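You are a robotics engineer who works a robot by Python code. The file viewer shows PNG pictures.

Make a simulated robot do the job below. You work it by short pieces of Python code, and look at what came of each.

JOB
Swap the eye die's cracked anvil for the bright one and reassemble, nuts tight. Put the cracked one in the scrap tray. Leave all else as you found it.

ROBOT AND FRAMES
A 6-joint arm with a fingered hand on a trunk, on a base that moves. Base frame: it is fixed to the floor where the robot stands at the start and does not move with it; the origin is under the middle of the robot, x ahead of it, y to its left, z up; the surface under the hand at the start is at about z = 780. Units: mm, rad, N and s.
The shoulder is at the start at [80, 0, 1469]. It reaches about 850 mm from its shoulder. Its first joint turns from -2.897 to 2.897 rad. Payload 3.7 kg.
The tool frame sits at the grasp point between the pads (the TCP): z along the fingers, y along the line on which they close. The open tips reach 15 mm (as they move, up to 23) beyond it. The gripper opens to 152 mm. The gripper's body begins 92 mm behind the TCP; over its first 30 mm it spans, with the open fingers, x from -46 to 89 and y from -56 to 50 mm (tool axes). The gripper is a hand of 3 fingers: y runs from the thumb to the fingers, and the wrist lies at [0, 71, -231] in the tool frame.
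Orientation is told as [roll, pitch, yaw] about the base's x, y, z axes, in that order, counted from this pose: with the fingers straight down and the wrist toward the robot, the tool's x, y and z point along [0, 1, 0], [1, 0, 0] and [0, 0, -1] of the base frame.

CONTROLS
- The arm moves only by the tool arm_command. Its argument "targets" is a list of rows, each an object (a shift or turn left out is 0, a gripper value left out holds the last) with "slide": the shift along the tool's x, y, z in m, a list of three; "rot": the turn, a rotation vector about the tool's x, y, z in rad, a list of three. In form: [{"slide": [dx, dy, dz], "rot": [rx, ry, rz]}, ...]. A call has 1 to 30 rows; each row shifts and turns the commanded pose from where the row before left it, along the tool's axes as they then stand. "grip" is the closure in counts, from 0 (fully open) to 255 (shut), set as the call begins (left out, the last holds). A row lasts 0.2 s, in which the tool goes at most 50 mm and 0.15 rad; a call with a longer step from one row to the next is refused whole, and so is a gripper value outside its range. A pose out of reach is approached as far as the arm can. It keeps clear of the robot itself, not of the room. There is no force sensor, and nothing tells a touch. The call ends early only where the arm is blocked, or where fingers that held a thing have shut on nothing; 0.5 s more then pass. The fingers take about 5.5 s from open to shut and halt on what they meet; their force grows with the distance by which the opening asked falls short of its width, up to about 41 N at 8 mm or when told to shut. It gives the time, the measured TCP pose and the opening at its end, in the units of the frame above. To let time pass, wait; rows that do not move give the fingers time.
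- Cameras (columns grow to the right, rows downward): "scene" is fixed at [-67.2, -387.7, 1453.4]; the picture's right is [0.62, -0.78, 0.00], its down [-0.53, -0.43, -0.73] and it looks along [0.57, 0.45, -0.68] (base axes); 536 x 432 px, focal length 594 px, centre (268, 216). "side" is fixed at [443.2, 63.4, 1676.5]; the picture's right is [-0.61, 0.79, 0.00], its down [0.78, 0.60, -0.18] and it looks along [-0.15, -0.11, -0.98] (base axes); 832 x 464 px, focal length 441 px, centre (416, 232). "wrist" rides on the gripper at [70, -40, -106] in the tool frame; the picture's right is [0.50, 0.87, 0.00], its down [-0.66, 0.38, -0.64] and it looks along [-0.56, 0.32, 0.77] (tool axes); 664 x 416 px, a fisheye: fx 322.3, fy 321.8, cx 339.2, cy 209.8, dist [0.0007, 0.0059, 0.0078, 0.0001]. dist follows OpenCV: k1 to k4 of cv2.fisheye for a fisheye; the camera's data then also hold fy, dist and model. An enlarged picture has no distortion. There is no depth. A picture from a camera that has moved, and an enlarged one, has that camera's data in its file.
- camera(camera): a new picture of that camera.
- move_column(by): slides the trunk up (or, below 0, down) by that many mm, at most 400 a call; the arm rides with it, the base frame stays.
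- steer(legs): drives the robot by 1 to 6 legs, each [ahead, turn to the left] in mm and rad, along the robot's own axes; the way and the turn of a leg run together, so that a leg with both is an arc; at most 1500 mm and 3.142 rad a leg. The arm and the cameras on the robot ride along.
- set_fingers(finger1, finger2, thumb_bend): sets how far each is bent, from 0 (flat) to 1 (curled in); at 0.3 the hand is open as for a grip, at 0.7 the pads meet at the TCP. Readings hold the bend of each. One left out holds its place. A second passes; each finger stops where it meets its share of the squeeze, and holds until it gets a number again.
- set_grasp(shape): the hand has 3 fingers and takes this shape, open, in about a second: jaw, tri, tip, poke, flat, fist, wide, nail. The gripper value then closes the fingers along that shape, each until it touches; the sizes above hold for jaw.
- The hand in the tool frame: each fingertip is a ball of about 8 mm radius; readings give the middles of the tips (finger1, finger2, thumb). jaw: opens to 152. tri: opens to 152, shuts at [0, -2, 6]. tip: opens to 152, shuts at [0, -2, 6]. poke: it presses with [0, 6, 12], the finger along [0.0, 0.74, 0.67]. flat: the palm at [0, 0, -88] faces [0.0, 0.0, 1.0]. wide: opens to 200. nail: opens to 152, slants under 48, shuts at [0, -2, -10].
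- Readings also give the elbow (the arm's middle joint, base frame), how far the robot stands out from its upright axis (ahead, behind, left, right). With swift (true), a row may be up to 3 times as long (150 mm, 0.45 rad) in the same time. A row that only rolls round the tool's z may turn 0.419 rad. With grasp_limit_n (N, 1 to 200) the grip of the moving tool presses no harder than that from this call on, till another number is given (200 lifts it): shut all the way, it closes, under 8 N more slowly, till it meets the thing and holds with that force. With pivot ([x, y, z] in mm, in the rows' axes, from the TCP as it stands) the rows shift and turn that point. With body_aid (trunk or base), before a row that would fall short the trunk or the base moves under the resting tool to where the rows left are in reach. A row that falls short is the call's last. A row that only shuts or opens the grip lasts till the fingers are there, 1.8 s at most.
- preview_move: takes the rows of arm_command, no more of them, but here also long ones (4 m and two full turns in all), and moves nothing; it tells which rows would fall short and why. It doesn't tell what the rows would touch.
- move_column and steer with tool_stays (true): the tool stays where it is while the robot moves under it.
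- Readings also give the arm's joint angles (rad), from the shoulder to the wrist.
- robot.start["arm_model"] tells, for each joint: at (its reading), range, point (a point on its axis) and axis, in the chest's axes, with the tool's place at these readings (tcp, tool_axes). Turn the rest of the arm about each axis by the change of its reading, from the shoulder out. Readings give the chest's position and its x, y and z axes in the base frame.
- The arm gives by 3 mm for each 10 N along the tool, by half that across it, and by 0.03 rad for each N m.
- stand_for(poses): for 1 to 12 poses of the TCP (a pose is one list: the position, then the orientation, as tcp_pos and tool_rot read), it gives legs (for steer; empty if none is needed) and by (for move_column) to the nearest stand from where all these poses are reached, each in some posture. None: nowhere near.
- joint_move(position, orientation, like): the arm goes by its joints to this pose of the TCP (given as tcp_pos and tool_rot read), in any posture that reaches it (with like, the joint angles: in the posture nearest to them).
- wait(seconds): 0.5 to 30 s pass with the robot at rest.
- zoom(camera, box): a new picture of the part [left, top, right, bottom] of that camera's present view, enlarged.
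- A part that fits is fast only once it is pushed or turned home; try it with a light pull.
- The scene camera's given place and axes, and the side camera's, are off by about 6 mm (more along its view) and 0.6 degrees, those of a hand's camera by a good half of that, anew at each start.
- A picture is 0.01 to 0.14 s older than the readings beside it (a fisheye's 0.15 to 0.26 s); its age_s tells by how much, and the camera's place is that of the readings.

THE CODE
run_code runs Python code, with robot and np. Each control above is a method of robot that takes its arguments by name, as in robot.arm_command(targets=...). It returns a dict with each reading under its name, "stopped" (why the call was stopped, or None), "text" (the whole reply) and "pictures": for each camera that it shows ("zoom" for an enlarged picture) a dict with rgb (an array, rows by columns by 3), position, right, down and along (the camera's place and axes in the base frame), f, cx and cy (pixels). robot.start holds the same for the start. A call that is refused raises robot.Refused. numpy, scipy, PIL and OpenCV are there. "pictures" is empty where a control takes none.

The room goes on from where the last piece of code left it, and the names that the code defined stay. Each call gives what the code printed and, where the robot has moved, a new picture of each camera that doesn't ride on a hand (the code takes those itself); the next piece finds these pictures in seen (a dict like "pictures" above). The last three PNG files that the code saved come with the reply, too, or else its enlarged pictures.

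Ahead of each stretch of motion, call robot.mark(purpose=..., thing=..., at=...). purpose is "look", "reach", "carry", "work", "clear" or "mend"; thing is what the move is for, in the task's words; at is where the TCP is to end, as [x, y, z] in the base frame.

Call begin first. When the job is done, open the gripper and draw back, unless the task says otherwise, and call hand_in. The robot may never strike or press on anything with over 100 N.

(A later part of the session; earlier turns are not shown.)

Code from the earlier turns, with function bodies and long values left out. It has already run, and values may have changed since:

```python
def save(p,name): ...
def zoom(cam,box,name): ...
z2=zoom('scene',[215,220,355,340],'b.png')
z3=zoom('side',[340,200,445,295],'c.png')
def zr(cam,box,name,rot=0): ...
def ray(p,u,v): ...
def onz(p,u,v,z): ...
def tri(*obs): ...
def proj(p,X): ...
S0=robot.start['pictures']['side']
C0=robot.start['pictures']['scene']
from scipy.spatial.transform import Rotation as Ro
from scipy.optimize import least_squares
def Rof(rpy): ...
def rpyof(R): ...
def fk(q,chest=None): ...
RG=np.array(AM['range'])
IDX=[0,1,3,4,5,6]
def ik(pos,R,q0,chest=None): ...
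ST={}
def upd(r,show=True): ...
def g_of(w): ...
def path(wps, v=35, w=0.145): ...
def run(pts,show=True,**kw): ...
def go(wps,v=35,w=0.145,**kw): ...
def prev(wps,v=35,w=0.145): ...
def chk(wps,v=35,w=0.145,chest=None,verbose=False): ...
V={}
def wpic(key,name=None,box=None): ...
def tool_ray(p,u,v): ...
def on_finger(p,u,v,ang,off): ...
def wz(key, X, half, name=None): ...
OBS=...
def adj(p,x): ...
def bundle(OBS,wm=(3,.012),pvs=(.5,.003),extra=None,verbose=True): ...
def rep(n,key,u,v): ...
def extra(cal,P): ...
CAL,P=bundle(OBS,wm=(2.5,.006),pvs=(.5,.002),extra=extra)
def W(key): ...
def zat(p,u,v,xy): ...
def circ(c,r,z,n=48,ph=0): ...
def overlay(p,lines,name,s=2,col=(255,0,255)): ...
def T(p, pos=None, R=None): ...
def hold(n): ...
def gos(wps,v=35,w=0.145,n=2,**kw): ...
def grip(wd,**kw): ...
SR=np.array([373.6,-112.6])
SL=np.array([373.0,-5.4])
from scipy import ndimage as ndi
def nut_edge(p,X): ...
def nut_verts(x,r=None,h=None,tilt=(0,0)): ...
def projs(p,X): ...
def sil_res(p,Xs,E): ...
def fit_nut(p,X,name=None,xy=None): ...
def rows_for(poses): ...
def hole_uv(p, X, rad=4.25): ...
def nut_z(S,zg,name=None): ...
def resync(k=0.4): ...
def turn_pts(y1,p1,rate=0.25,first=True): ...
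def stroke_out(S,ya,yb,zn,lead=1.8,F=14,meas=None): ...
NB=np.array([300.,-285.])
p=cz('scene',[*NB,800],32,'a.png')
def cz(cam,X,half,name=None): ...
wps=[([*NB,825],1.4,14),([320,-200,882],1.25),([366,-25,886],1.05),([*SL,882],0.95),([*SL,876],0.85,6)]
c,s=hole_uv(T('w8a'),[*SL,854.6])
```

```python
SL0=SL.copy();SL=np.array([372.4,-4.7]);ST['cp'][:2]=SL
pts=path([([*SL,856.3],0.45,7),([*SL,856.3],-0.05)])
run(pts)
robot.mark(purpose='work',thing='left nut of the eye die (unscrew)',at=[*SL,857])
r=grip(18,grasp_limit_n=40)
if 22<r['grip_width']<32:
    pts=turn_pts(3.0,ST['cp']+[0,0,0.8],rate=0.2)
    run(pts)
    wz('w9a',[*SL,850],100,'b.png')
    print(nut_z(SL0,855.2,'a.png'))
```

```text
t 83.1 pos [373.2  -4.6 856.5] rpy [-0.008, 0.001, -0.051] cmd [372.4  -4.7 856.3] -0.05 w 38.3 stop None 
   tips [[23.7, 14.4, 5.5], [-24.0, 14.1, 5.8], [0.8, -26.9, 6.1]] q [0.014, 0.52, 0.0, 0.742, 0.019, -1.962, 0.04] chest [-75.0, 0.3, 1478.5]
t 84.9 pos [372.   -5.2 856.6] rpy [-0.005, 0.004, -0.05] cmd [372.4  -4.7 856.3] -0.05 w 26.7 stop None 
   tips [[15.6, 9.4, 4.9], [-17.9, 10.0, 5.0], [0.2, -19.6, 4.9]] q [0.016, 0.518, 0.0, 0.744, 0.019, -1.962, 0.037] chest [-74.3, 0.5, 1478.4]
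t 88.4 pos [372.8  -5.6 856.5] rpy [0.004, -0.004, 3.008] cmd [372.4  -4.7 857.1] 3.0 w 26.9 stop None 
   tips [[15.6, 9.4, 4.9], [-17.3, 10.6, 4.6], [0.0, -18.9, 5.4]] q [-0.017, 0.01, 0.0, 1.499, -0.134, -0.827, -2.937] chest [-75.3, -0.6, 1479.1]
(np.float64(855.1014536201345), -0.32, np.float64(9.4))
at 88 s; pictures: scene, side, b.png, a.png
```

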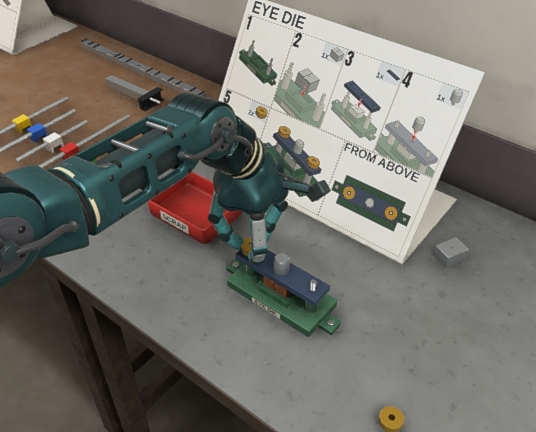

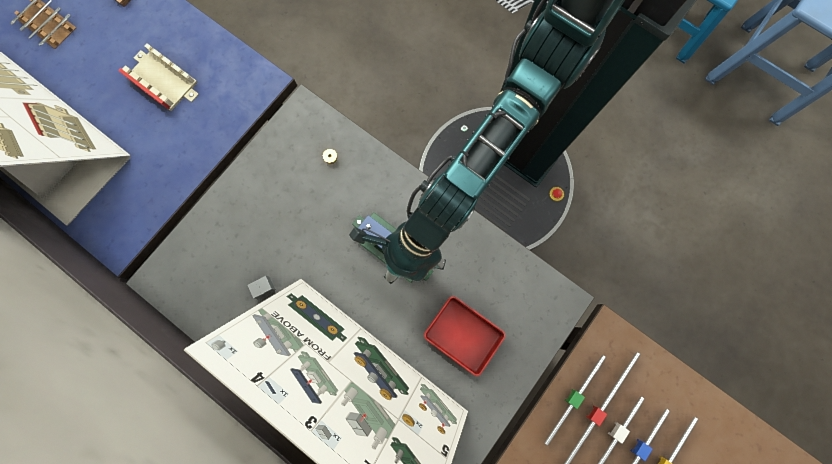

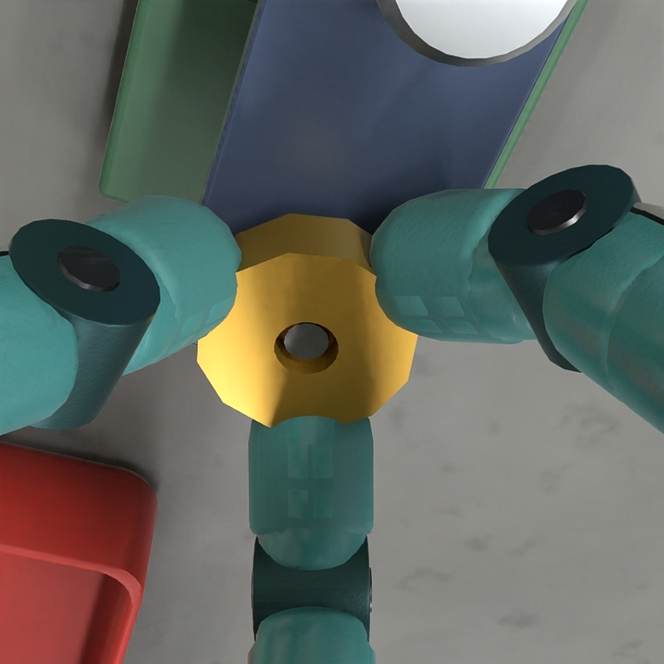

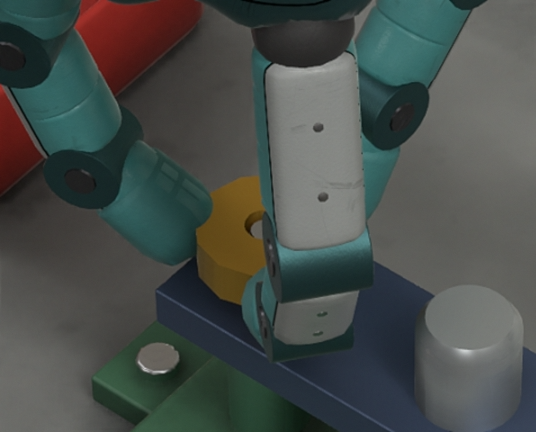

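```python
def measL(S,zg,name):
    z=nut_z(SL0,zg,name)
    f=fit_nut(ST['last'],[*SL0,zg],xy=SL0)
    return z[0],z[1],z[2],f[2],f[3]
print(measL(SL,855.2,None))
zn=855.15;HIST=[]
for i in range(6):
    z=stroke_out(SL,-0.07,3.0,zn,meas=measL)
    if z is None: break
    d=z-zn;zn=z
    if not 0.35<d<0.95: print('odd rise',d);break
wz('w10a',[*SL,853],100,'b.png')
```

```text
(np.float64(855.0990298661934), -0.26, np.float64(9.5), np.float64(855.418742533417), np.float64(27.43601124797928))
t 97.8 start err [-0.4   0.7   0.05] end err [-0.1  -0.2  -1.55] [0.003, -0.001, 3.003] cmd z 858.2 w 27.1 q6 -0.826 nut [855.71  -0.36   7.2  856.16  27.44]
t 106.4 start err [-0.5  -0.2  -0.21] end err [ 1.1   0.2  -1.51] [0.005, -0.002, 3.0] cmd z 858.8 w 25.6 q6 -0.829 nut [856.41  -0.36   6.1  856.72  27.44]
t 115.5 start err [ 0.3  -0.6   0.69] end err [ 1.    0.   -1.11] [0.003, 0.0, 3.007] cmd z 859.5 w 24.3 q6 -0.831 nut [856.94  -0.33   6.2  857.33  25.48]
t 124.3 start err [-0.6   0.1  -1.34] end err [-0.2  -0.7  -1.54] [0.003, -0.004, 3.007] cmd z 860.0 w 26.8 q6 -0.831 nut [863.75   2.6    5.2  858.    15.42]
odd rise 6.810114422908214
at 124 s; pictures: scene, side, a.png, b.png
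```

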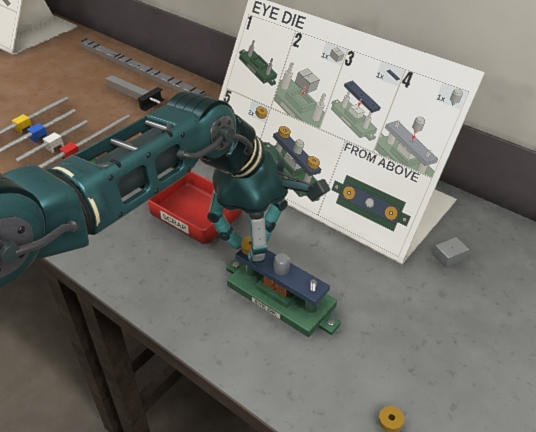

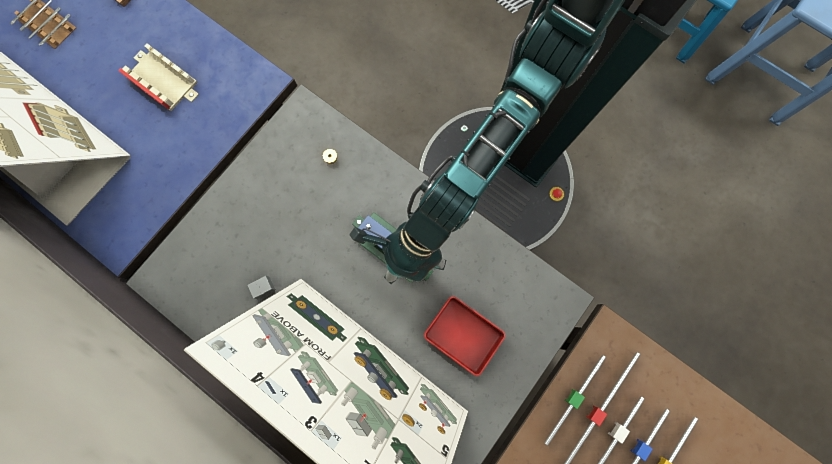

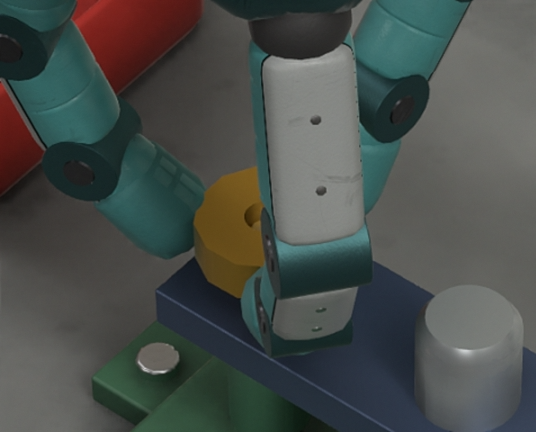

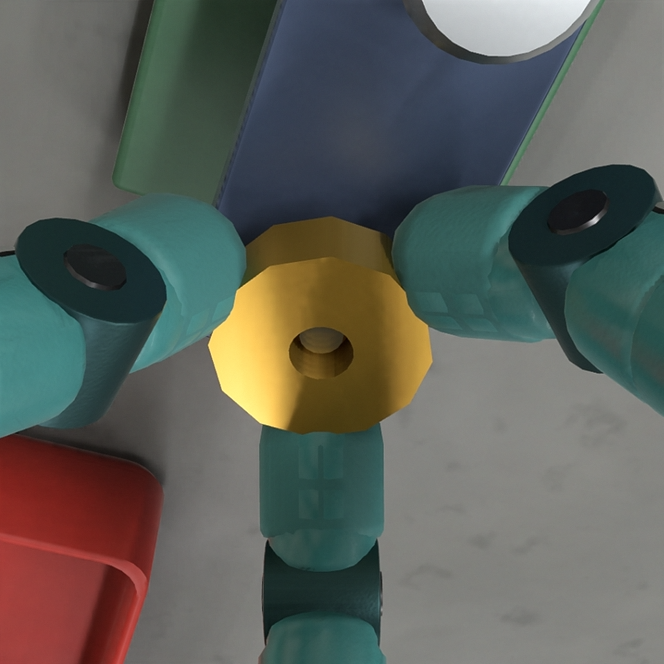

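```python
def measL(S,zg,name):
    p=cz('scene',[*SL0,858],32,name)
    f=fit_nut(p,[*SL0,zg],xy=SL0)
    return f[2]-0.38,f[3],f[4]
zn=857.6
for i in range(3):
    z=stroke_out(SL,-0.15,3.0,zn,meas=measL,lead=2.2)
    if z is None: break
    d=z-zn;zn=z
    if not 0.35<d<0.95: print('odd rise',d);break
wz('w10a',[*SL,855],100,'b.png')
```

```text
t 132.8 start err [-0.8  0.1 -0.4] end err [ 1.  -0.6 -1.1] [0.001, 0.001, 3.002] cmd z 861.1 w 25.2 q6 -0.833 nut [858.05  24.79  29.9 ]
t 142.1 start err [-0.1  -0.5  -1.05] end err [ 0.7  -0.8  -0.25] [0.002, -0.005, 3.005] cmd z 861.6 w 27.1 q6 -0.846 nut [861.72  15.34  29.77]
odd rise 3.6612126940539156
at 142 s; pictures: scene, side, a.png, b.png
```

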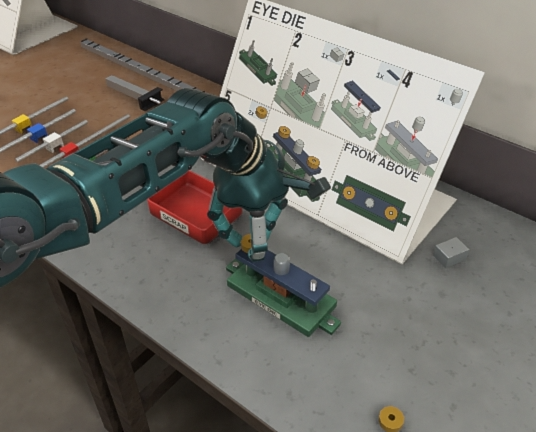

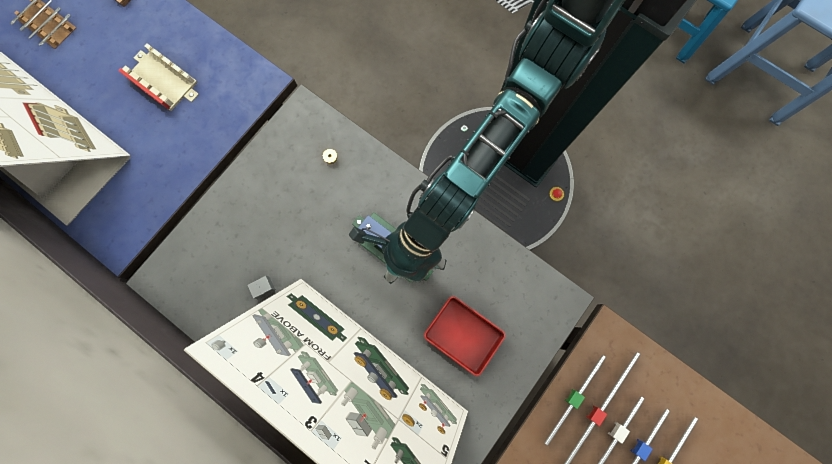

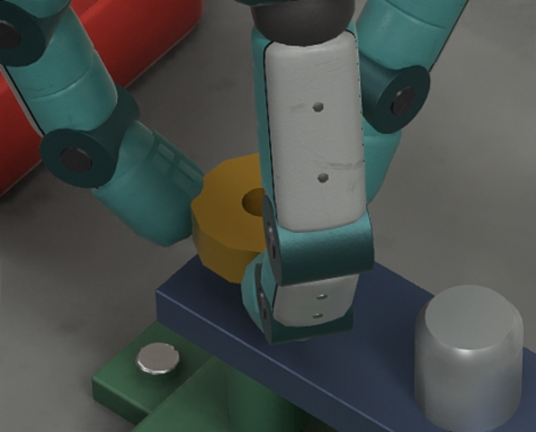

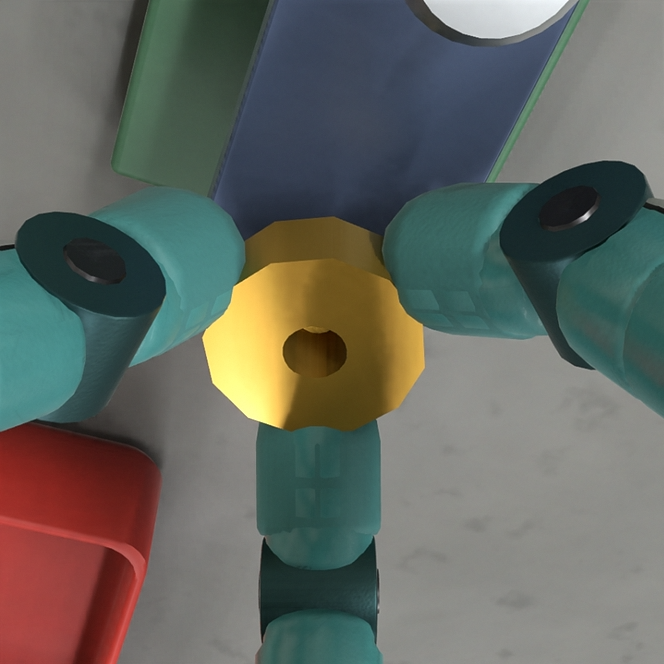

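```python
p=cz('scene',[*NB,796],32);c,s=hole_uv(p,[*NB,796]);print('NB scene',onz(p,*c,796),s)
p=cz('side',[*NB,796],20,'c.png');print('NB side',ndi.center_of_mass((p['rgb'].min(2)>190)))
NB=np.array([299.,-286.5]);NA=np.array([299.,-206.5])
wps=[([*SL,876],3.0,7),([*SL,890],2.86),([340,-110,888],1.6),([*NA,835],0.4),([*NA,806],0.0,14),([*NA,796],0.0,4)]
chk(wps)
chk(wps+[([*NA,822],-0.25,13),([305,-195,850],-1.3),([330,-140,886],-2.3),([365,-58.8,886],-3.14)])
```

```text
NB scene [ 301.01 -282.74  796.  ] 45.50908437655555
NB side (np.float64(239.58869665513265), np.float64(424.95242214532874))
   [ 299.  -206.5  806. ] -0.0 [ 0.52  0.65  0.    0.24 -0.32 -1.52 -0.39] 1.2 0.2
   [ 299.   -206.5   802.67] 0.0 [ 0.52  0.65  0.    0.24 -0.32 -1.51 -0.39] 2.9 0.2
   [ 299.   -206.5   799.33] 0.0 [ 0.52  0.64  0.    0.24 -0.32 -1.5  -0.39] 4.6 0.2
   [ 299.  -206.5  796. ] 0.0 [ 0.52  0.64  0.    0.24 -0.32 -1.48 -0.39] 6.4 0.2
margin 0.064 end q [ 0.52  0.64  0.    0.24 -0.32 -1.48 -0.39]
   [ 299.  -206.5  806. ] -0.0 [ 0.52  0.65  0.    0.24 -0.32 -1.52 -0.39] 1.2 0.2
   [ 299.   -206.5   802.67] 0.0 [ 0.52  0.65  0.    0.24 -0.32 -1.51 -0.39] 2.9 0.2
   [ 299.   -206.5   799.33] 0.0 [ 0.52  0.64  0.    0.24 -0.32 -1.5  -0.39] 4.6 0.2
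   [ 299.  -206.5  796. ] 0.0 [ 0.52  0.64  0.    0.24 -0.32 -1.48 -0.39] 6.4 0.2
   [ 299.  -206.5  809. ] -0.12 [ 0.54  0.66  0.    0.24 -0.26 -1.55 -0.32] 1.6 0.2
   [ 299.  -206.5  822. ] -0.25 [ 0.56  0.79  0.   -0.02 -0.2  -1.45 -0.21] 0.0 -0.055
   [ 299.75 -205.06  825.5 ] -0.38 [ 0.57  0.81  0.   -0.04 -0.12 -1.45 -0.13] 0.0 -0.079
   [ 300.5  -203.62  829.  ] -0.51 [ 0.59  0.83  0.   -0.08 -0.05 -1.45 -0.05] 0.0 -0.117
   [ 301.25 -202.19  832.5 ] -0.64 [ 0.61  0.86  0.   -0.13  0.02 -1.42  0.02] 0.0 -0.165
   [ 302.   -200.75  836.  ] -0.78 [ 0.63  0.88  0.   -0.19  0.1  -1.39  0.1 ] 0.0 -0.22
   [ 302.75 -199.31  839.5 ] -0.91 [ 0.64  0.91  0.   -0.24  0.17 -1.35  0.16] 0.0 -0.28
   [ 303.5  -197.88  843.  ] -1.04 [ 0.66  0.94  0.   -0.31  0.25 -1.3   0.23] 0.0 -0.342
   [ 304.25 -196.44  846.5 ] -1.17 [ 0.68  0.96  0.   -0.37  0.33 -1.25  0.28] 0.0 -0.407
   [ 305. -195.  850.] -1.3 [ 0.69  0.99  0.   -0.44  0.41 -1.19  0.33] 0.0 -0.472
   [ 308.57 -187.14  855.14] -1.44 [ 0.69  1.03  0.   -0.53  0.51 -1.1   0.37] 0.0 -0.565
   [ 312.14 -179.29  860.29] -1.59 [ 0.69  1.06  0.   -0.62  0.63 -1.02  0.4 ] 0.0 -0.655
   [ 315.71 -171.43  865.43] -1.73 [ 0.68  1.09  0.   -0.71  0.76 -0.94  0.41] 0.0 -0.741
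   [ 319.29 -163.57  870.57] -1.87 [ 0.67  1.11  0.   -0.79  0.91 -0.86  0.4 ] 0.0 -0.823
   [ 322.86 -155.71  875.71] -2.01 [ 0.65  1.14  0.   -0.87  1.08 -0.79  0.38] 0.0 -0.901
   [ 326.43 -147.86  880.86] -2.16 [ 0.63  1.16  0.   -0.94  1.28 -0.74  0.33] 0.0 -0.976
   [ 330. -140.  886.] -2.3 [ 0.61  1.18  0.   -1.01  1.49 -0.69  0.26] 0.0 -1.045
   [ 335.83 -126.47  886.  ] -2.44 [ 0.56  1.18  0.   -1.06  1.74 -0.67  0.18] 0.0 -1.092
   [ 341.67 -112.93  886.  ] -2.58 [ 0.5   1.18  0.   -1.1   1.99 -0.66  0.11] 0.0 -1.132
   [347.5 -99.4 886. ] -2.72 [ 0.44  1.17  0.   -1.13  2.24 -0.67  0.05] 0.0 -1.164
   [353.33 -85.87 886.  ] -2.86 [ 0.36  1.17  0.   -1.15  2.48 -0.68  0.02] 0.0 -1.186
   [359.17 -72.33 886.  ] -3.0 [ 0.28  1.17  0.   -1.16  2.71 -0.69  0.  ] 0.0 -1.199
   [365.  -58.8 886. ] -3.14 [ 0.2   1.17  0.   -1.17  2.94 -0.69  0.  ] 0.0 -1.201
margin -1.201 end q [ 0.2   1.17  0.   -1.17  2.94 -0.69  0.  ]
at 142 s; pictures: c.png
```

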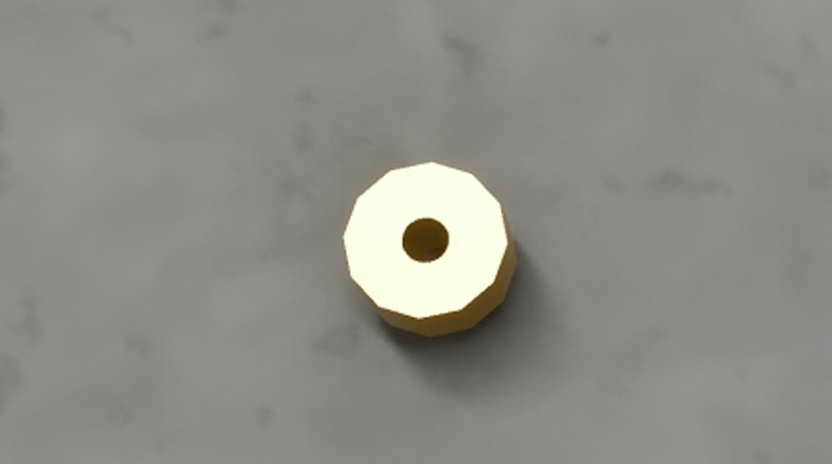

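```python
print('NB side',onz(p,425.5,240,797))
def chk(wps,v=35,w=0.145,chest=None,verbose=False):
    q=ST['q'].copy();worst=9
    for p,y in path(wps,v,w):
        q[3]=max(q[3],.5)
        q,e=ik(p,Rof([0,0,y]),q,ST['ch'] if chest is None else chest)
        m=min(np.minimum(q-RG[:,0],RG[:,1]-q)[IDX].min(),q[3]-0.33)
        worst=min(worst,m)
        if verbose or m<0.0 or e>.5: print('  ',p,round(y,2),q,round(e,1),round(m,3))
    print('margin',round(worst,3),'end q',q);return worst
wps=[([*SL,876],3.0,7),([*SL,890],2.86),([340,-110,888],1.8),([*NA,830],0.8),([*NA,804],0.6,14),([*NA,796.3],0.6,4)]
if chk(wps)>0:
    robot.mark(purpose='carry',thing='left nut of the eye die',at=[*NA,796])
    gos(wps,n=1)
    wz('w11a',[*NA,795],100,'a.png')
    robot.mark(purpose='clear',thing='left nut of the eye die',at=[*NA,825])
    grip(40)
    wz('w11b',[*NA,795],100,'b.png')
    print(fit_nut(T('w11b'),[*NA,797]))
wps=[([*NA,822],0.35,13),([300,-190,845],-0.6),([305,-175,865],-1.5),([335,-125,890],-2.3),([365,-58.8,886],-3.136)]
chk(wps)
```

```text
NB side [ 300.99 -282.58  797.  ]
margin 0.064 end q [ 0.44  0.44  0.    0.62 -0.59 -1.48 -0.86]
t 147.4 pos [ 298.5 -207.6  797.8] rpy [0.004, 0.004, 0.602] cmd [ 299.  -206.5  796.3] 0.6 w 27.6 stop None 
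   tips [[17.4, 9.1, 5.0], [-18.3, 9.7, 5.5], [0.4, -20.3, 5.5]] q [0.442, 0.452, 0.0, 0.6, -0.593, -1.478, -0.857] chest [-73.3, 0.3, 1479.4]
t 148.6 pos [ 298.5 -207.6  798.1] rpy [0.004, 0.002, 0.602] cmd [ 299.  -206.5  796.3] 0.6 w 40.4 stop None 
   tips [[23.5, 13.9, 5.5], [-24.4, 14.9, 5.9], [-0.4, -28.1, 5.6]] q [0.442, 0.452, 0.0, 0.602, -0.593, -1.478, -0.859] chest [-73.4, 0.4, 1479.4]
[ 298.09 -207.41  798.42   26.1     1.44  556.  ]
margin 0.02 end q [ 0.2  -0.01  0.    1.64  0.17 -0.94  2.88]
at 149 s; pictures: scene, side, a.png, b.png
```

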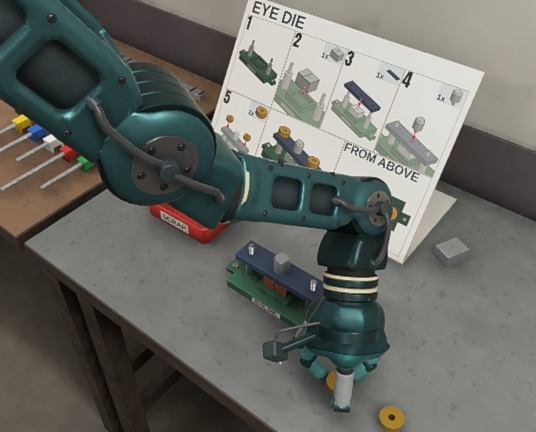

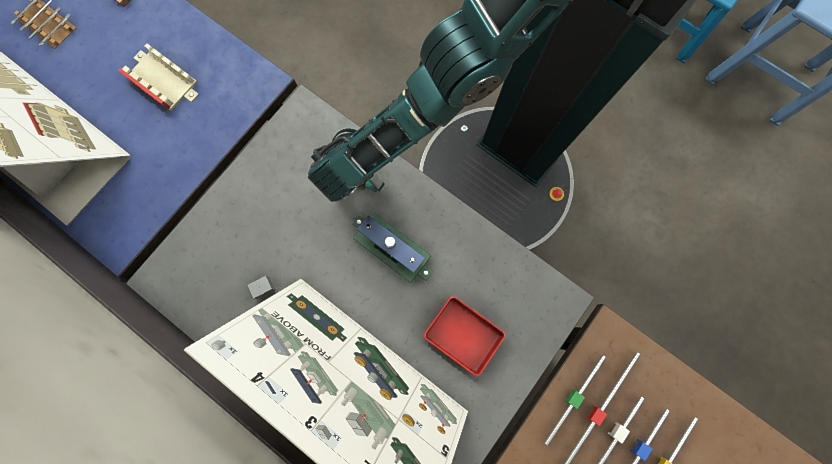

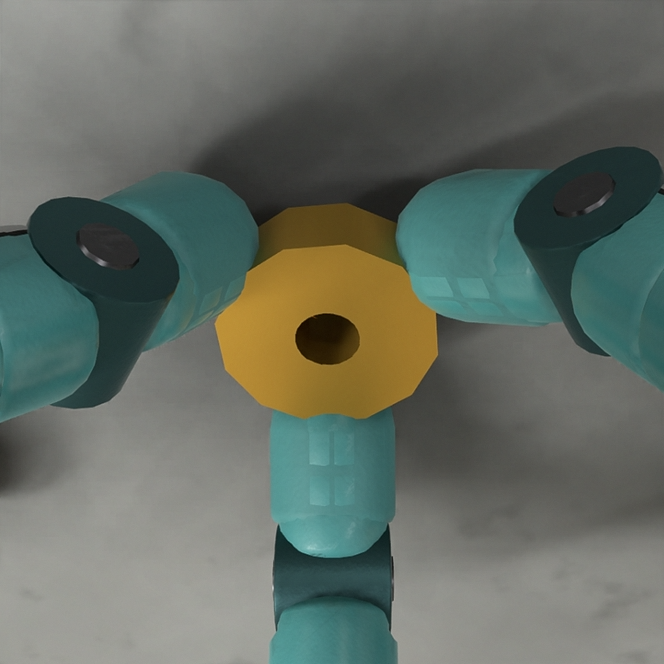

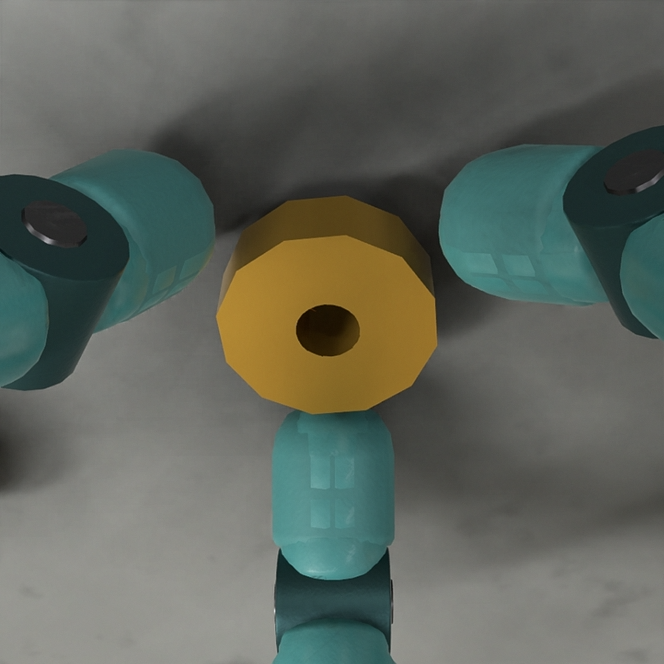

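```python
NA=np.array([298.3,-207.5]);TZ=782.5
sd2=cz('side',[373,-59,840],48,'c.png');sc2=cz('scene',[373,-59,830],62)
robot.mark(purpose='reach',thing='guide plate with the punch',at=[365,-58.8,841])
pts=path(wps)
pts=path([([*NA,822],0.35,13),([300,-190,845],-0.6),([305,-175,865],-1.45),([335,-125,890],-2.3),([365,-58.8,880],-3.136)])
print(len(pts))
run(pts+[pts[-1]]*2,grip=g_of(72))
wpic('w12','a.png');wz('w12a',[373,-59,840],160,'b.png')
```

```text
27
t 154.5 pos [364.8 -60.1 879.9] rpy [0.001, -0.006, -3.14] cmd [365.  -58.8 880. ] -3.136 w 72.2 stop None 
   tips [[37.6, 21.5, 5.2], [-37.8, 21.8, 5.6], [-0.1, -43.7, 5.7]] q [0.202, -0.002, 0.0, 1.606, 0.164, -0.927, 2.885] chest [-73.5, 0.6, 1479.4]
at 155 s; pictures: scene, side, c.png, a.png, b.png
```

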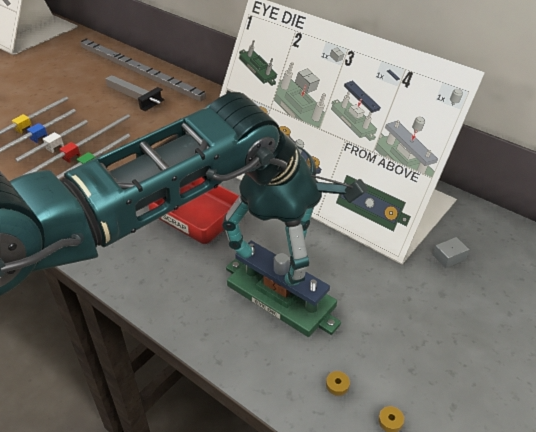

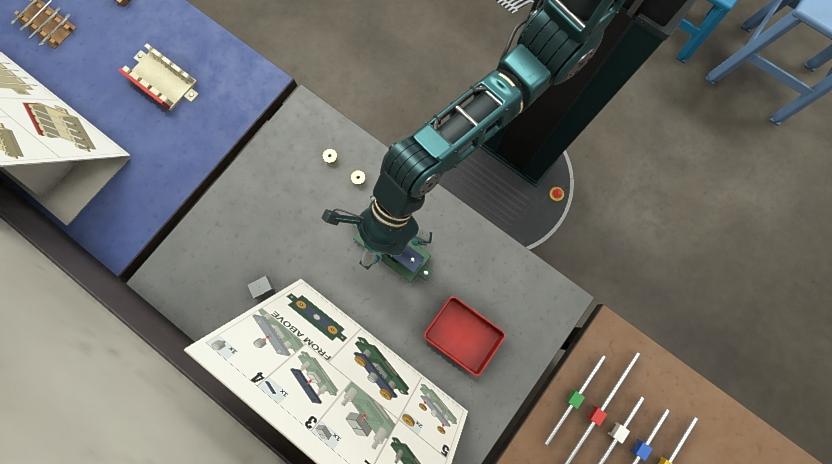

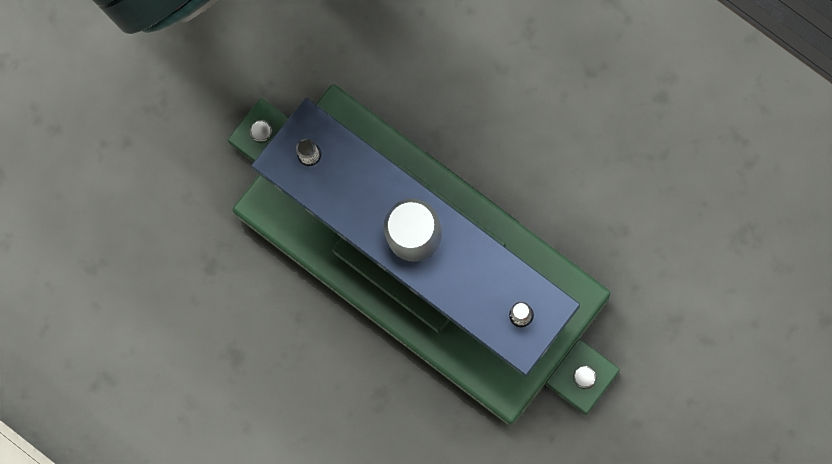

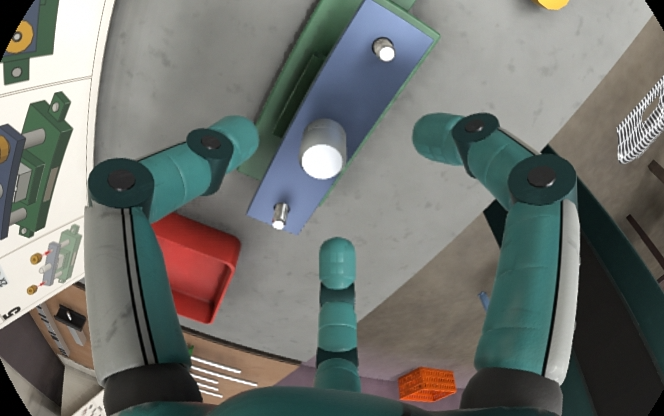

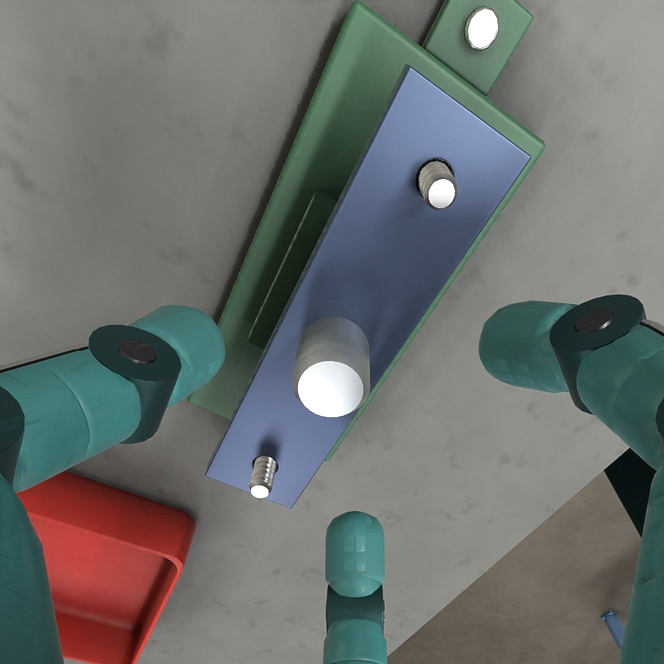

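```python
p=T('w12a')
for n,uv in [('plFR',(410,66)),('plNR',(531,157)),('plNL',(292,508)),('plFL',(207,475)),('studR',(441.5,193)),('studL',(260,491.5)),('punch',(330.5,389)),('boltR',(482,28))]:
    print(n,onz(p,*uv,P[n][2]),P[n])
    OBS[n].append(('w',V['w12a'],*uv))
for n,k,uv in [('studR','w3a',(327,337.5)),('plFR','w3a',(273,137)),('plFRb','w3a',(276,106)),('punch','w3a',(157,606)),('studL','w8a',(323,348)),('plNL','w8a',(401,182)),('plFL','w8a',(434,374)),('pkFR','w3a',(42,438))]:
    OBS[n].append(('w',V[k],*uv))
OBS['boltL']=[('c',z2,90,158),('s',z3,580,356),('w',V['w8a'],487.5,153)]
CAL0,P0=CAL,P
CAL2,P2=bundle(OBS,wm=(2.5,.006),pvs=(.6,.002),extra=extra)
for n in P2: print(n,P2[n])
```

```text
plFR [ 389.33 -129.58  839.4 ] [ 391.13 -127.84  839.4 ]
plNR [ 353.97 -129.59  839.58] [ 356.12 -128.38  839.58]
plNL [353.33   9.   839.15] [355.29  10.35 839.15]
plFL [388.28   8.99 839.17] [390.31  10.71 839.17]
studR [ 371.59 -113.84  853.55] [ 373.52 -112.44  853.55]
studL [371.23  -6.37 853.49] [372.94  -5.17 853.49]
punch [371.43 -59.69 861.91] [373.21 -58.63 861.91]
boltR [ 372.02 -147.12  792.47] [ 373.88 -145.02  792.47]
   res studR w 349 410 [ 8.57 -9.25]
   res studR s 297 124 [5.91 4.4 ]
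   res studR w 327 337.5 [6.12 5.6 ]
   res studL w 248 434 [ 0.71 -2.58]
   res studL c 148 90 [3.29 1.44]
   res studL w 284 436.5 [3.39 0.7 ]
   res studL w 260 491.5 [ 2.43 -0.63]
   res studL w 323 348 [3.8  2.11]
   res punch w 490 529 [ 5.16 -7.39]
   res punch c 256 138 [ 1.31 -3.47]
   res punch s 403 202 [4.58 4.82]
   res punch w 428 262 [-2.02 -0.41]
   res punch w 157 606 [8.57 5.02]
   res boltR w 513 317 [-0.95  5.49]
   res boltR w 439 8 [-2.66 -1.76]
   res boltR w 482 28 [-2.81  0.2 ]
   res plFR w 473 309 [ 8.9  -8.85]
   res plFR s 243 143 [4.36 2.55]
   res plFR w 277 158 [ 2.4  -0.34]
   res plFR w 273 137 [3.65 6.67]
   res plFRb w 473 287 [ 5.27 -7.27]
   res plFRb w 279 130 [ 2.19 -0.62]
   res plFRb w 276 106 [2.55 5.59]
   res plFL w 193 305 [ 0.18 -4.06]
   res plFL s 519 354 [ 0.8  -3.78]
   res plFL w 165 382 [-1.21  2.87]
   res plFL w 434 374 [-3.81 -2.98]
   res plNR c 378 294 [-2.99  0.67]
   res plNR s 297 74 [5.42 1.47]
   res plNR w 409 476 [ 3.86 -1.24]
   res baNR s 325 61 [-0.3  -2.62]
   res baFL s 505 404 [ 2.92 -4.69]
   res pkFR w 273 122 [-24.17  25.73]
   res pkFR s 324 229 [-26.42   2.02]
   res pkFR w 42 438 [-19.22 -21.69]
   res at1 c 153 188 [ 2.28 -0.05]
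   res at2 s 471 90 [-0.26 -2.01]
   res at4 c 277 139 [-0.31 -2.61]
   res ab2 c 212 324 [-3.66  0.82]
   res ab1 s 583 251 [1.2  2.19]
   res boltL c 90 158 [-2.2   0.41]
cost 1590.803765607446 sd first pt [0.36 0.35 2.04]
w [-7.45  3.51  3.4 ] [11.76 38.2  22.48]
c [-0.3   4.51  4.37] [  5.83  -2.47 -13.13]
s [-16.43   7.6   -4.62] [ 2.5  11.47 -2.45]
[[-2.36 -0.15  1.82 11.26 12.41 -6.28]
 [ 0.48  0.75 -2.18 -2.03 -5.01 -3.22]
 [ 0.92  0.22  1.18 -1.55  0.53 -1.53]
 [-0.44 -0.52 -2.79 -5.89 -0.01 16.08]
 [ 1.17  0.45  1.09 -0.95 -0.52 -0.38]
 [-0.19 -0.54  1.07  0.47 -3.16 -2.18]]
studR [ 375.32 -110.54  852.98]
studL [373.82  -6.9  853.02]
punch [375.43 -57.78 861.72]
boltR [ 374.99 -145.32  792.37]
plFR [ 392.79 -126.45  838.5 ]
plFRb [ 392.6  -126.75  828.37]
plFL [390.57   8.8  838.32]
plNL [356.1    8.82 838.38]
plNR [ 357.22 -127.08  838.89]
baFR [ 409.08 -131.62  797.27]
baNR [ 340.74 -133.28  797.73]
baFL [405.62  14.73 791.41]
pkFR [408.65 -85.28 861.08]
ah [ 596.9  -212.8   806.53]
at1 [ 585.22 -191.31  806.86]
at2 [ 572.95 -218.39  806.16]
at3 [ 608.55 -234.05  807.21]
at4 [ 620.49 -207.24  808.43]
ab2 [ 573.23 -217.44  783.79]
ab1 [ 585.07 -190.57  785.39]
boltL [373.28  28.   791.03]
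at 155 s; pictures: none, as the robot has not moved
```

```python
OBS['pkFR']=OBS['pkFR'][:2]
CAL2,P2=bundle(OBS,wm=(2.5,.006),pvs=(.7,.002),extra=extra)
for n in P2: print(n,P2[n])
```

```text
res pkFR s 324 229 [0.17 2.36]
   res ab2 s 517 104 [-2.03 -1.  ]
cost 35.416526811728744 sd first pt [0.4  0.39 2.05]
w [2.48 1.69 2.54] [-0.81 -6.62  1.93]
c [ 0.98  1.18 -2.08] [ 1.61 -4.01 -6.03]
s [ 0.5   5.41 -3.87] [ 0.82 -6.28  1.84]
[[-0.12 -0.74  1.14  1.55  2.03 -4.1 ]
 [ 0.08  0.34 -1.27 -0.37 -2.02  2.46]
 [ 0.47  0.32  0.08 -1.3  -0.01  0.07]
 [-0.37  0.35 -0.15 -0.2  -0.6   0.56]
 [ 0.03  0.04  0.1  -0.14  0.09  0.09]
 [ 0.11 -0.18  0.29  0.37 -0.22  1.14]]
studR [ 373.43 -112.72  853.1 ]
studL [372.82  -5.4  853.05]
punch [373.09 -58.86 861.58]
boltR [ 373.81 -145.46  792.04]
plFR [ 391.05 -128.18  839.04]
plFRb [ 391.19 -128.36  829.69]
plFL [390.22  10.46 838.78]
plNL [355.11  10.18 838.74]
plNR [ 356.01 -128.52  839.22]
baFR [ 407.42 -132.64  796.83]
baNR [ 339.88 -132.96  795.8 ]
baFL [406.55  15.1  794.87]
pkFR [396.84 -86.89 800.41]
ah [ 596.66 -214.91  804.19]
at1 [ 584.81 -193.13  804.78]
at2 [ 572.55 -220.21  804.64]
at3 [ 608.46 -236.49  804.71]
at4 [ 620.57 -209.66  805.11]
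ab2 [ 572.8  -219.96  781.64]
ab1 [ 584.75 -193.06  782.6 ]
boltL [372.26  27.29 791.48]
at 155 s; pictures: none, as the robot has not moved
```

```python
CAL,P=CAL2,P2
def locate(key,obs,rs=0.003,ps=3.0):
    # tool pose in the die's frame from landmarks seen by the wrist camera
    p=V[key] if isinstance(key,str) else V[obs[0][0]]
    def f(x):
        r=[]
        for o in obs:
            k,X,uv=(key,*o) if len(o)==2 else o
            q=T(V[k],x[:3],Rof(x[3:]))
            r+=list(proj(q,P[X] if isinstance(X,str) else X)-uv)
        return np.r_[r,(x[:3]-p['tp'])/ps,(x[3:]-p['trpy'])/[rs,rs,2*rs]]
    s=least_squares(f,np.r_[p['tp'],p['trpy']],x_scale='jac')
    print('located',s.x[:3],np.round(s.x[3:],4).tolist(),'rms px',np.sqrt(np.mean(s.fun[:-6]**2)).round(2),'read',p['tp'],p['trpy'].tolist())
    return s.x
x=locate('w12a',[('plFR',(410,66)),('plNR',(531,157)),('plNL',(292,508)),('plFL',(207,475)),('studR',(441.5,193)),('studL',(260,491.5)),('punch',(330.5,389)),('boltR',(482,28))])
ST['cp']=x[:3].copy()
YD=-np.pi+0.0058
go([([364.8,-59.0,858],YD,12),([364.8,-59.0,839.8],YD,9)])
r=grip(25,grasp_limit_n=25)
wpic('w13','a.png');wpic('w13a','b.png',[180,0,520,340]);cz('scene',[373,-59,835],62,'c.png')
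```

```text
located [366.71 -59.08 879.13] [-0.0023, -0.0056, -3.1392] rms px 0.51 read [364.8 -60.1 879.9] [0.001, -0.006, -3.14]
t 155.9 pos [363.5 -59.2 841.1] rpy [0.0, -0.005, -3.138] cmd [364.8 -59.  839.8] -3.136 w 72.2 stop None 
   tips [[37.6, 21.5, 5.2], [-37.8, 21.8, 5.6], [-0.1, -43.7, 5.7]] q [0.204, 0.01, 0.0, 1.44, 0.192, -0.778, 2.843] chest [-73.4, 0.4, 1479.4]
t 157.4 pos [359.2 -59.3 840.7] rpy [-0.001, -0.007, -3.138] cmd [364.8 -59.  839.8] -3.136 w 44.0 stop None 
   tips [[17.6, 9.4, 2.0], [-18.4, 9.8, 2.6], [-1.1, -35.1, 7.5]] q [0.206, 0.007, 0.0, 1.442, 0.194, -0.778, 2.841] chest [-76.0, -0.6, 1478.0]
at 157 s; pictures: scene, side, a.png, b.png, c.png
```

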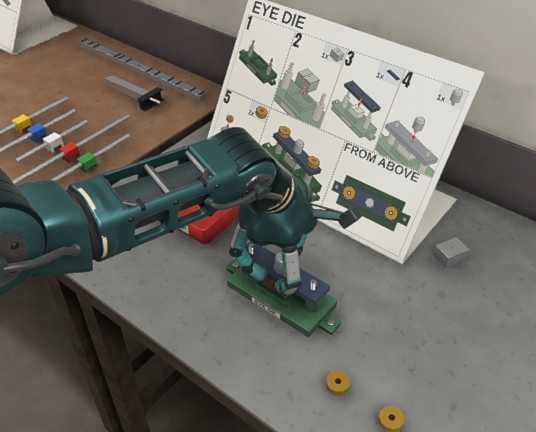

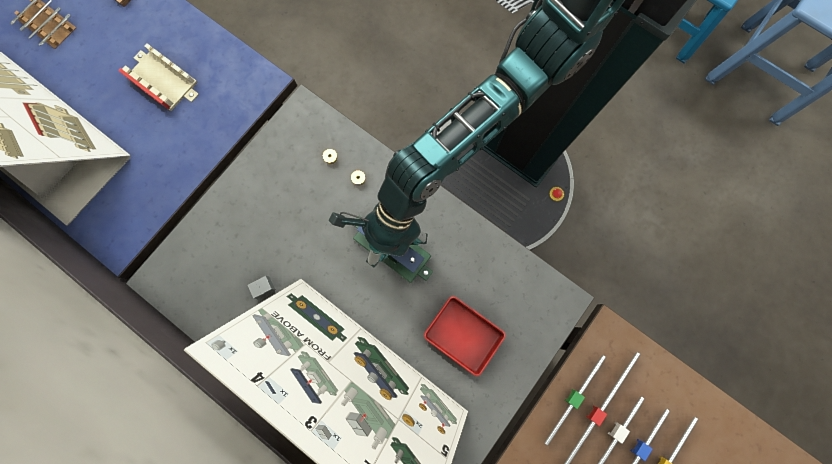

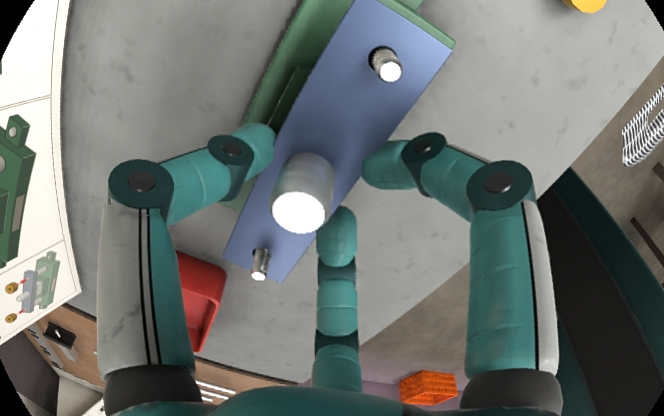

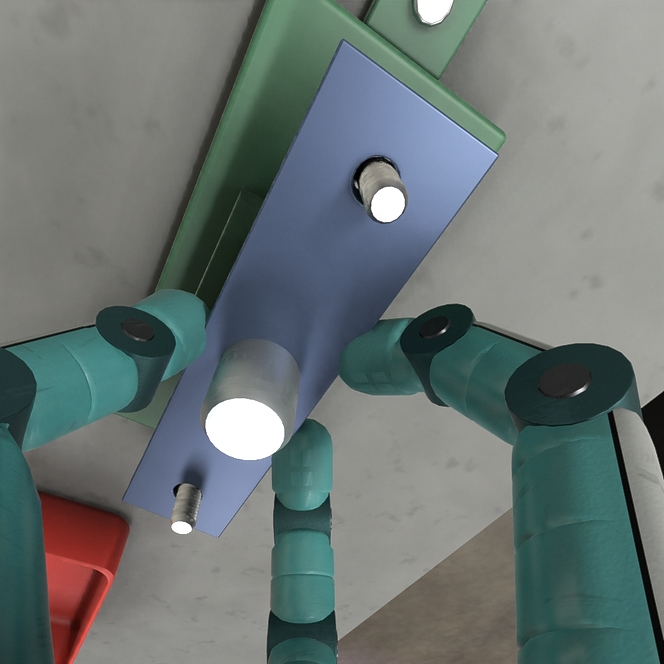

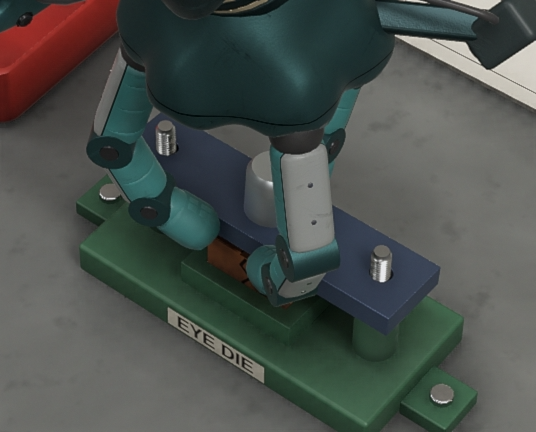

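```python
x=locate('w13a',[('plFR',(343,40)),('plNR',(498,156)),('plNL',(219,537)),('plFL',(122,499))])
x2=locate('w13a',[('studR',(387.5,203.5)),('studL',(182,527)),('baNR',(506,137))])
for t in ST['r']['fingertips']: print(x[:3]+Rof(x[3:])@t)
print(ST['r']['bend'])
cz('scene',[360,-59,835],32,'a.png')
wpic('w13b','b.png',[230,100,430,260])
```

```text
located [360.6  -58.63 839.56] [-0.0038, -0.0041, -3.138] rms px 1.81 read [359.2 -59.3 840.7] [-0.001, -0.007, -3.138]
located [361.38 -58.49 840.14] [-0.0025, -0.0062, -3.1402] rms px 0.29 read [359.2 -59.3 840.7] [-0.001, -0.007, -3.138]
[351.26 -76.25 837.53]
[350.73 -40.25 837.07]
[395.67 -57.37 831.92]
[0.65, 0.65, 0.56]
at 157 s; pictures: a.png, b.png
```

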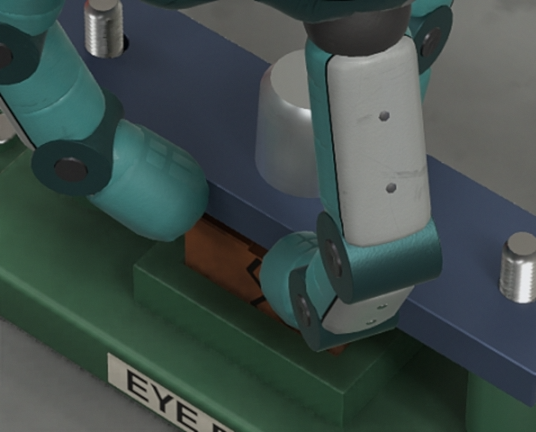

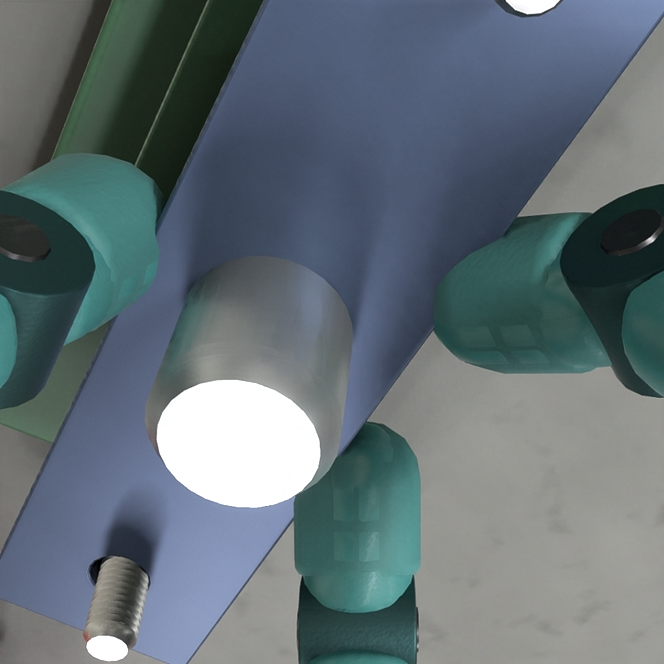

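```python
PR=np.array([298.8,-247.0])
robot.mark(purpose='carry',thing='guide plate with the punch',at=[286,-247,808])
gos([([360.6,-58.8,839.8],YD,5),([360.6,-58.8,846],YD,2)],n=1)
wpic('w14a','b.png',[180,0,520,340]);cz('scene',[373,-59,835],62,'c.png')
```

```text
t 158.8 pos [358.2 -56.9 846.3] rpy [-0.001, -0.009, -3.135] cmd [360.6 -58.8 846. ] -3.136 w 43.6 stop None 
   tips [[13.9, 8.5, 0.9], [-14.1, 7.7, 0.9], [0.3, -36.9, 7.3]] q [0.204, -0.005, 0.0, 1.475, 0.187, -0.803, 2.847] chest [-74.8, 0.2, 1478.6]
at 159 s; pictures: scene, side, b.png, c.png
```

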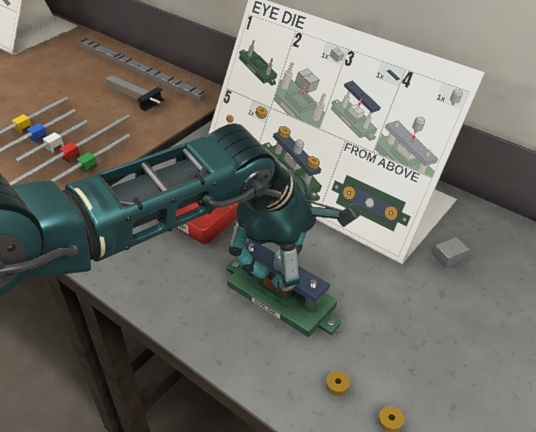

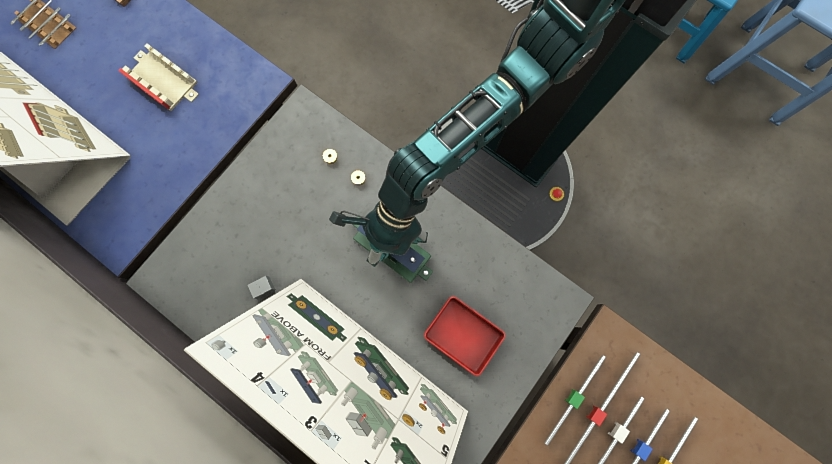

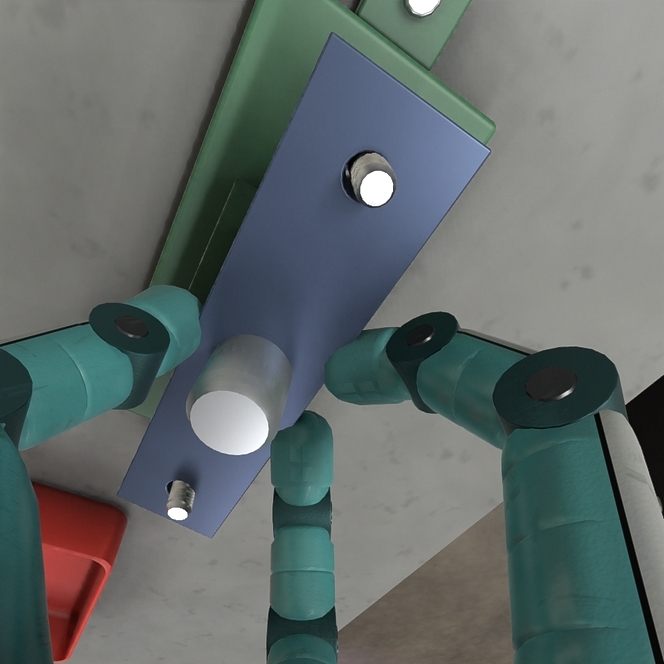

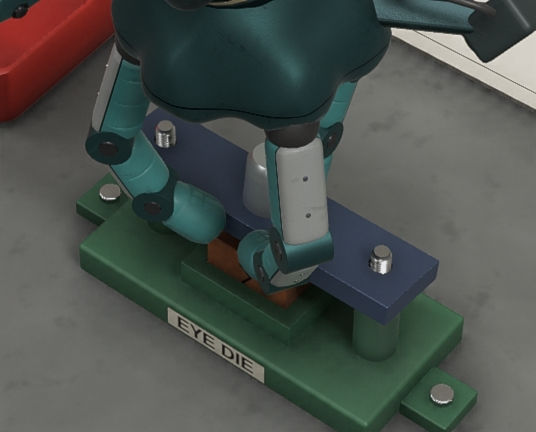

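```python
DC=(P['studR']+P['studL'])/2;DA=0.0058
PLM={'FR':(17.55,-69.35,0),'NR':(-17.55,-69.35,0),'NL':(-17.55,69.35,0),'FL':(17.55,69.35,0),'punch':(0,0,22.6)}
def body_fit(obs,x0,prior=None):
    # obs: (camera, model point, uv)
    def f(x):
        R=Ro.from_euler('xyz',x[3:]).as_matrix()
        r=np.concatenate([proj(c,x[:3]+R@np.array(m,float))-uv for c,m,uv in obs])
        return r if prior is None else np.r_[r,(x-x0)/np.array(prior)]
    s=least_squares(f,np.array(x0,float),x_scale='jac')
    print('body',s.x[:3],np.round(s.x[3:],4).tolist(),'rms',np.sqrt(np.mean(s.fun**2)).round(2));return s.x
x=locate('w14a',[('studR',(377,188)),('studL',(177.5,513.5)),('baNR',(496,126))])
c=T('w14a',x[:3],Rof(x[3:]))
b=body_fit([(c,PLM[k],uv) for k,uv in [('FR',(332,32)),('NR',(491,152)),('NL',(213,538)),('FL',(117,493))]],[373,-59,845,0,0,0])
for t in ST['r']['fingertips']: print(x[:3]+Rof(x[3:])@t)
x=x2;c=T('w13a',x[:3],Rof(x[3:]))
b=body_fit([(c,PLM[k],uv) for k,uv in [('FR',(343,40)),('NR',(498,156)),('NL',(219,537)),('FL',(122,499))]],[373,-59,845,0,0,0])
```

```text
located [358.97 -57.85 843.98] [-0.0029, -0.0099, -3.1391] rms px 0.42 read [358.2 -56.9 846.3] [-0.001, -0.009, -3.135]
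body [373.81 -58.11 843.54] [-0.0141, 0.1552, 0.0057] rms 0.84
[350.49 -71.77 843.12]
[351.22 -43.77 843.2 ]
[395.79 -58.04 836.31]
body [373.95 -58.85 839.49] [-0.0062, 0.0733, 0.0053] rms 0.46
at 159 s; pictures: none, as the robot has not moved
```

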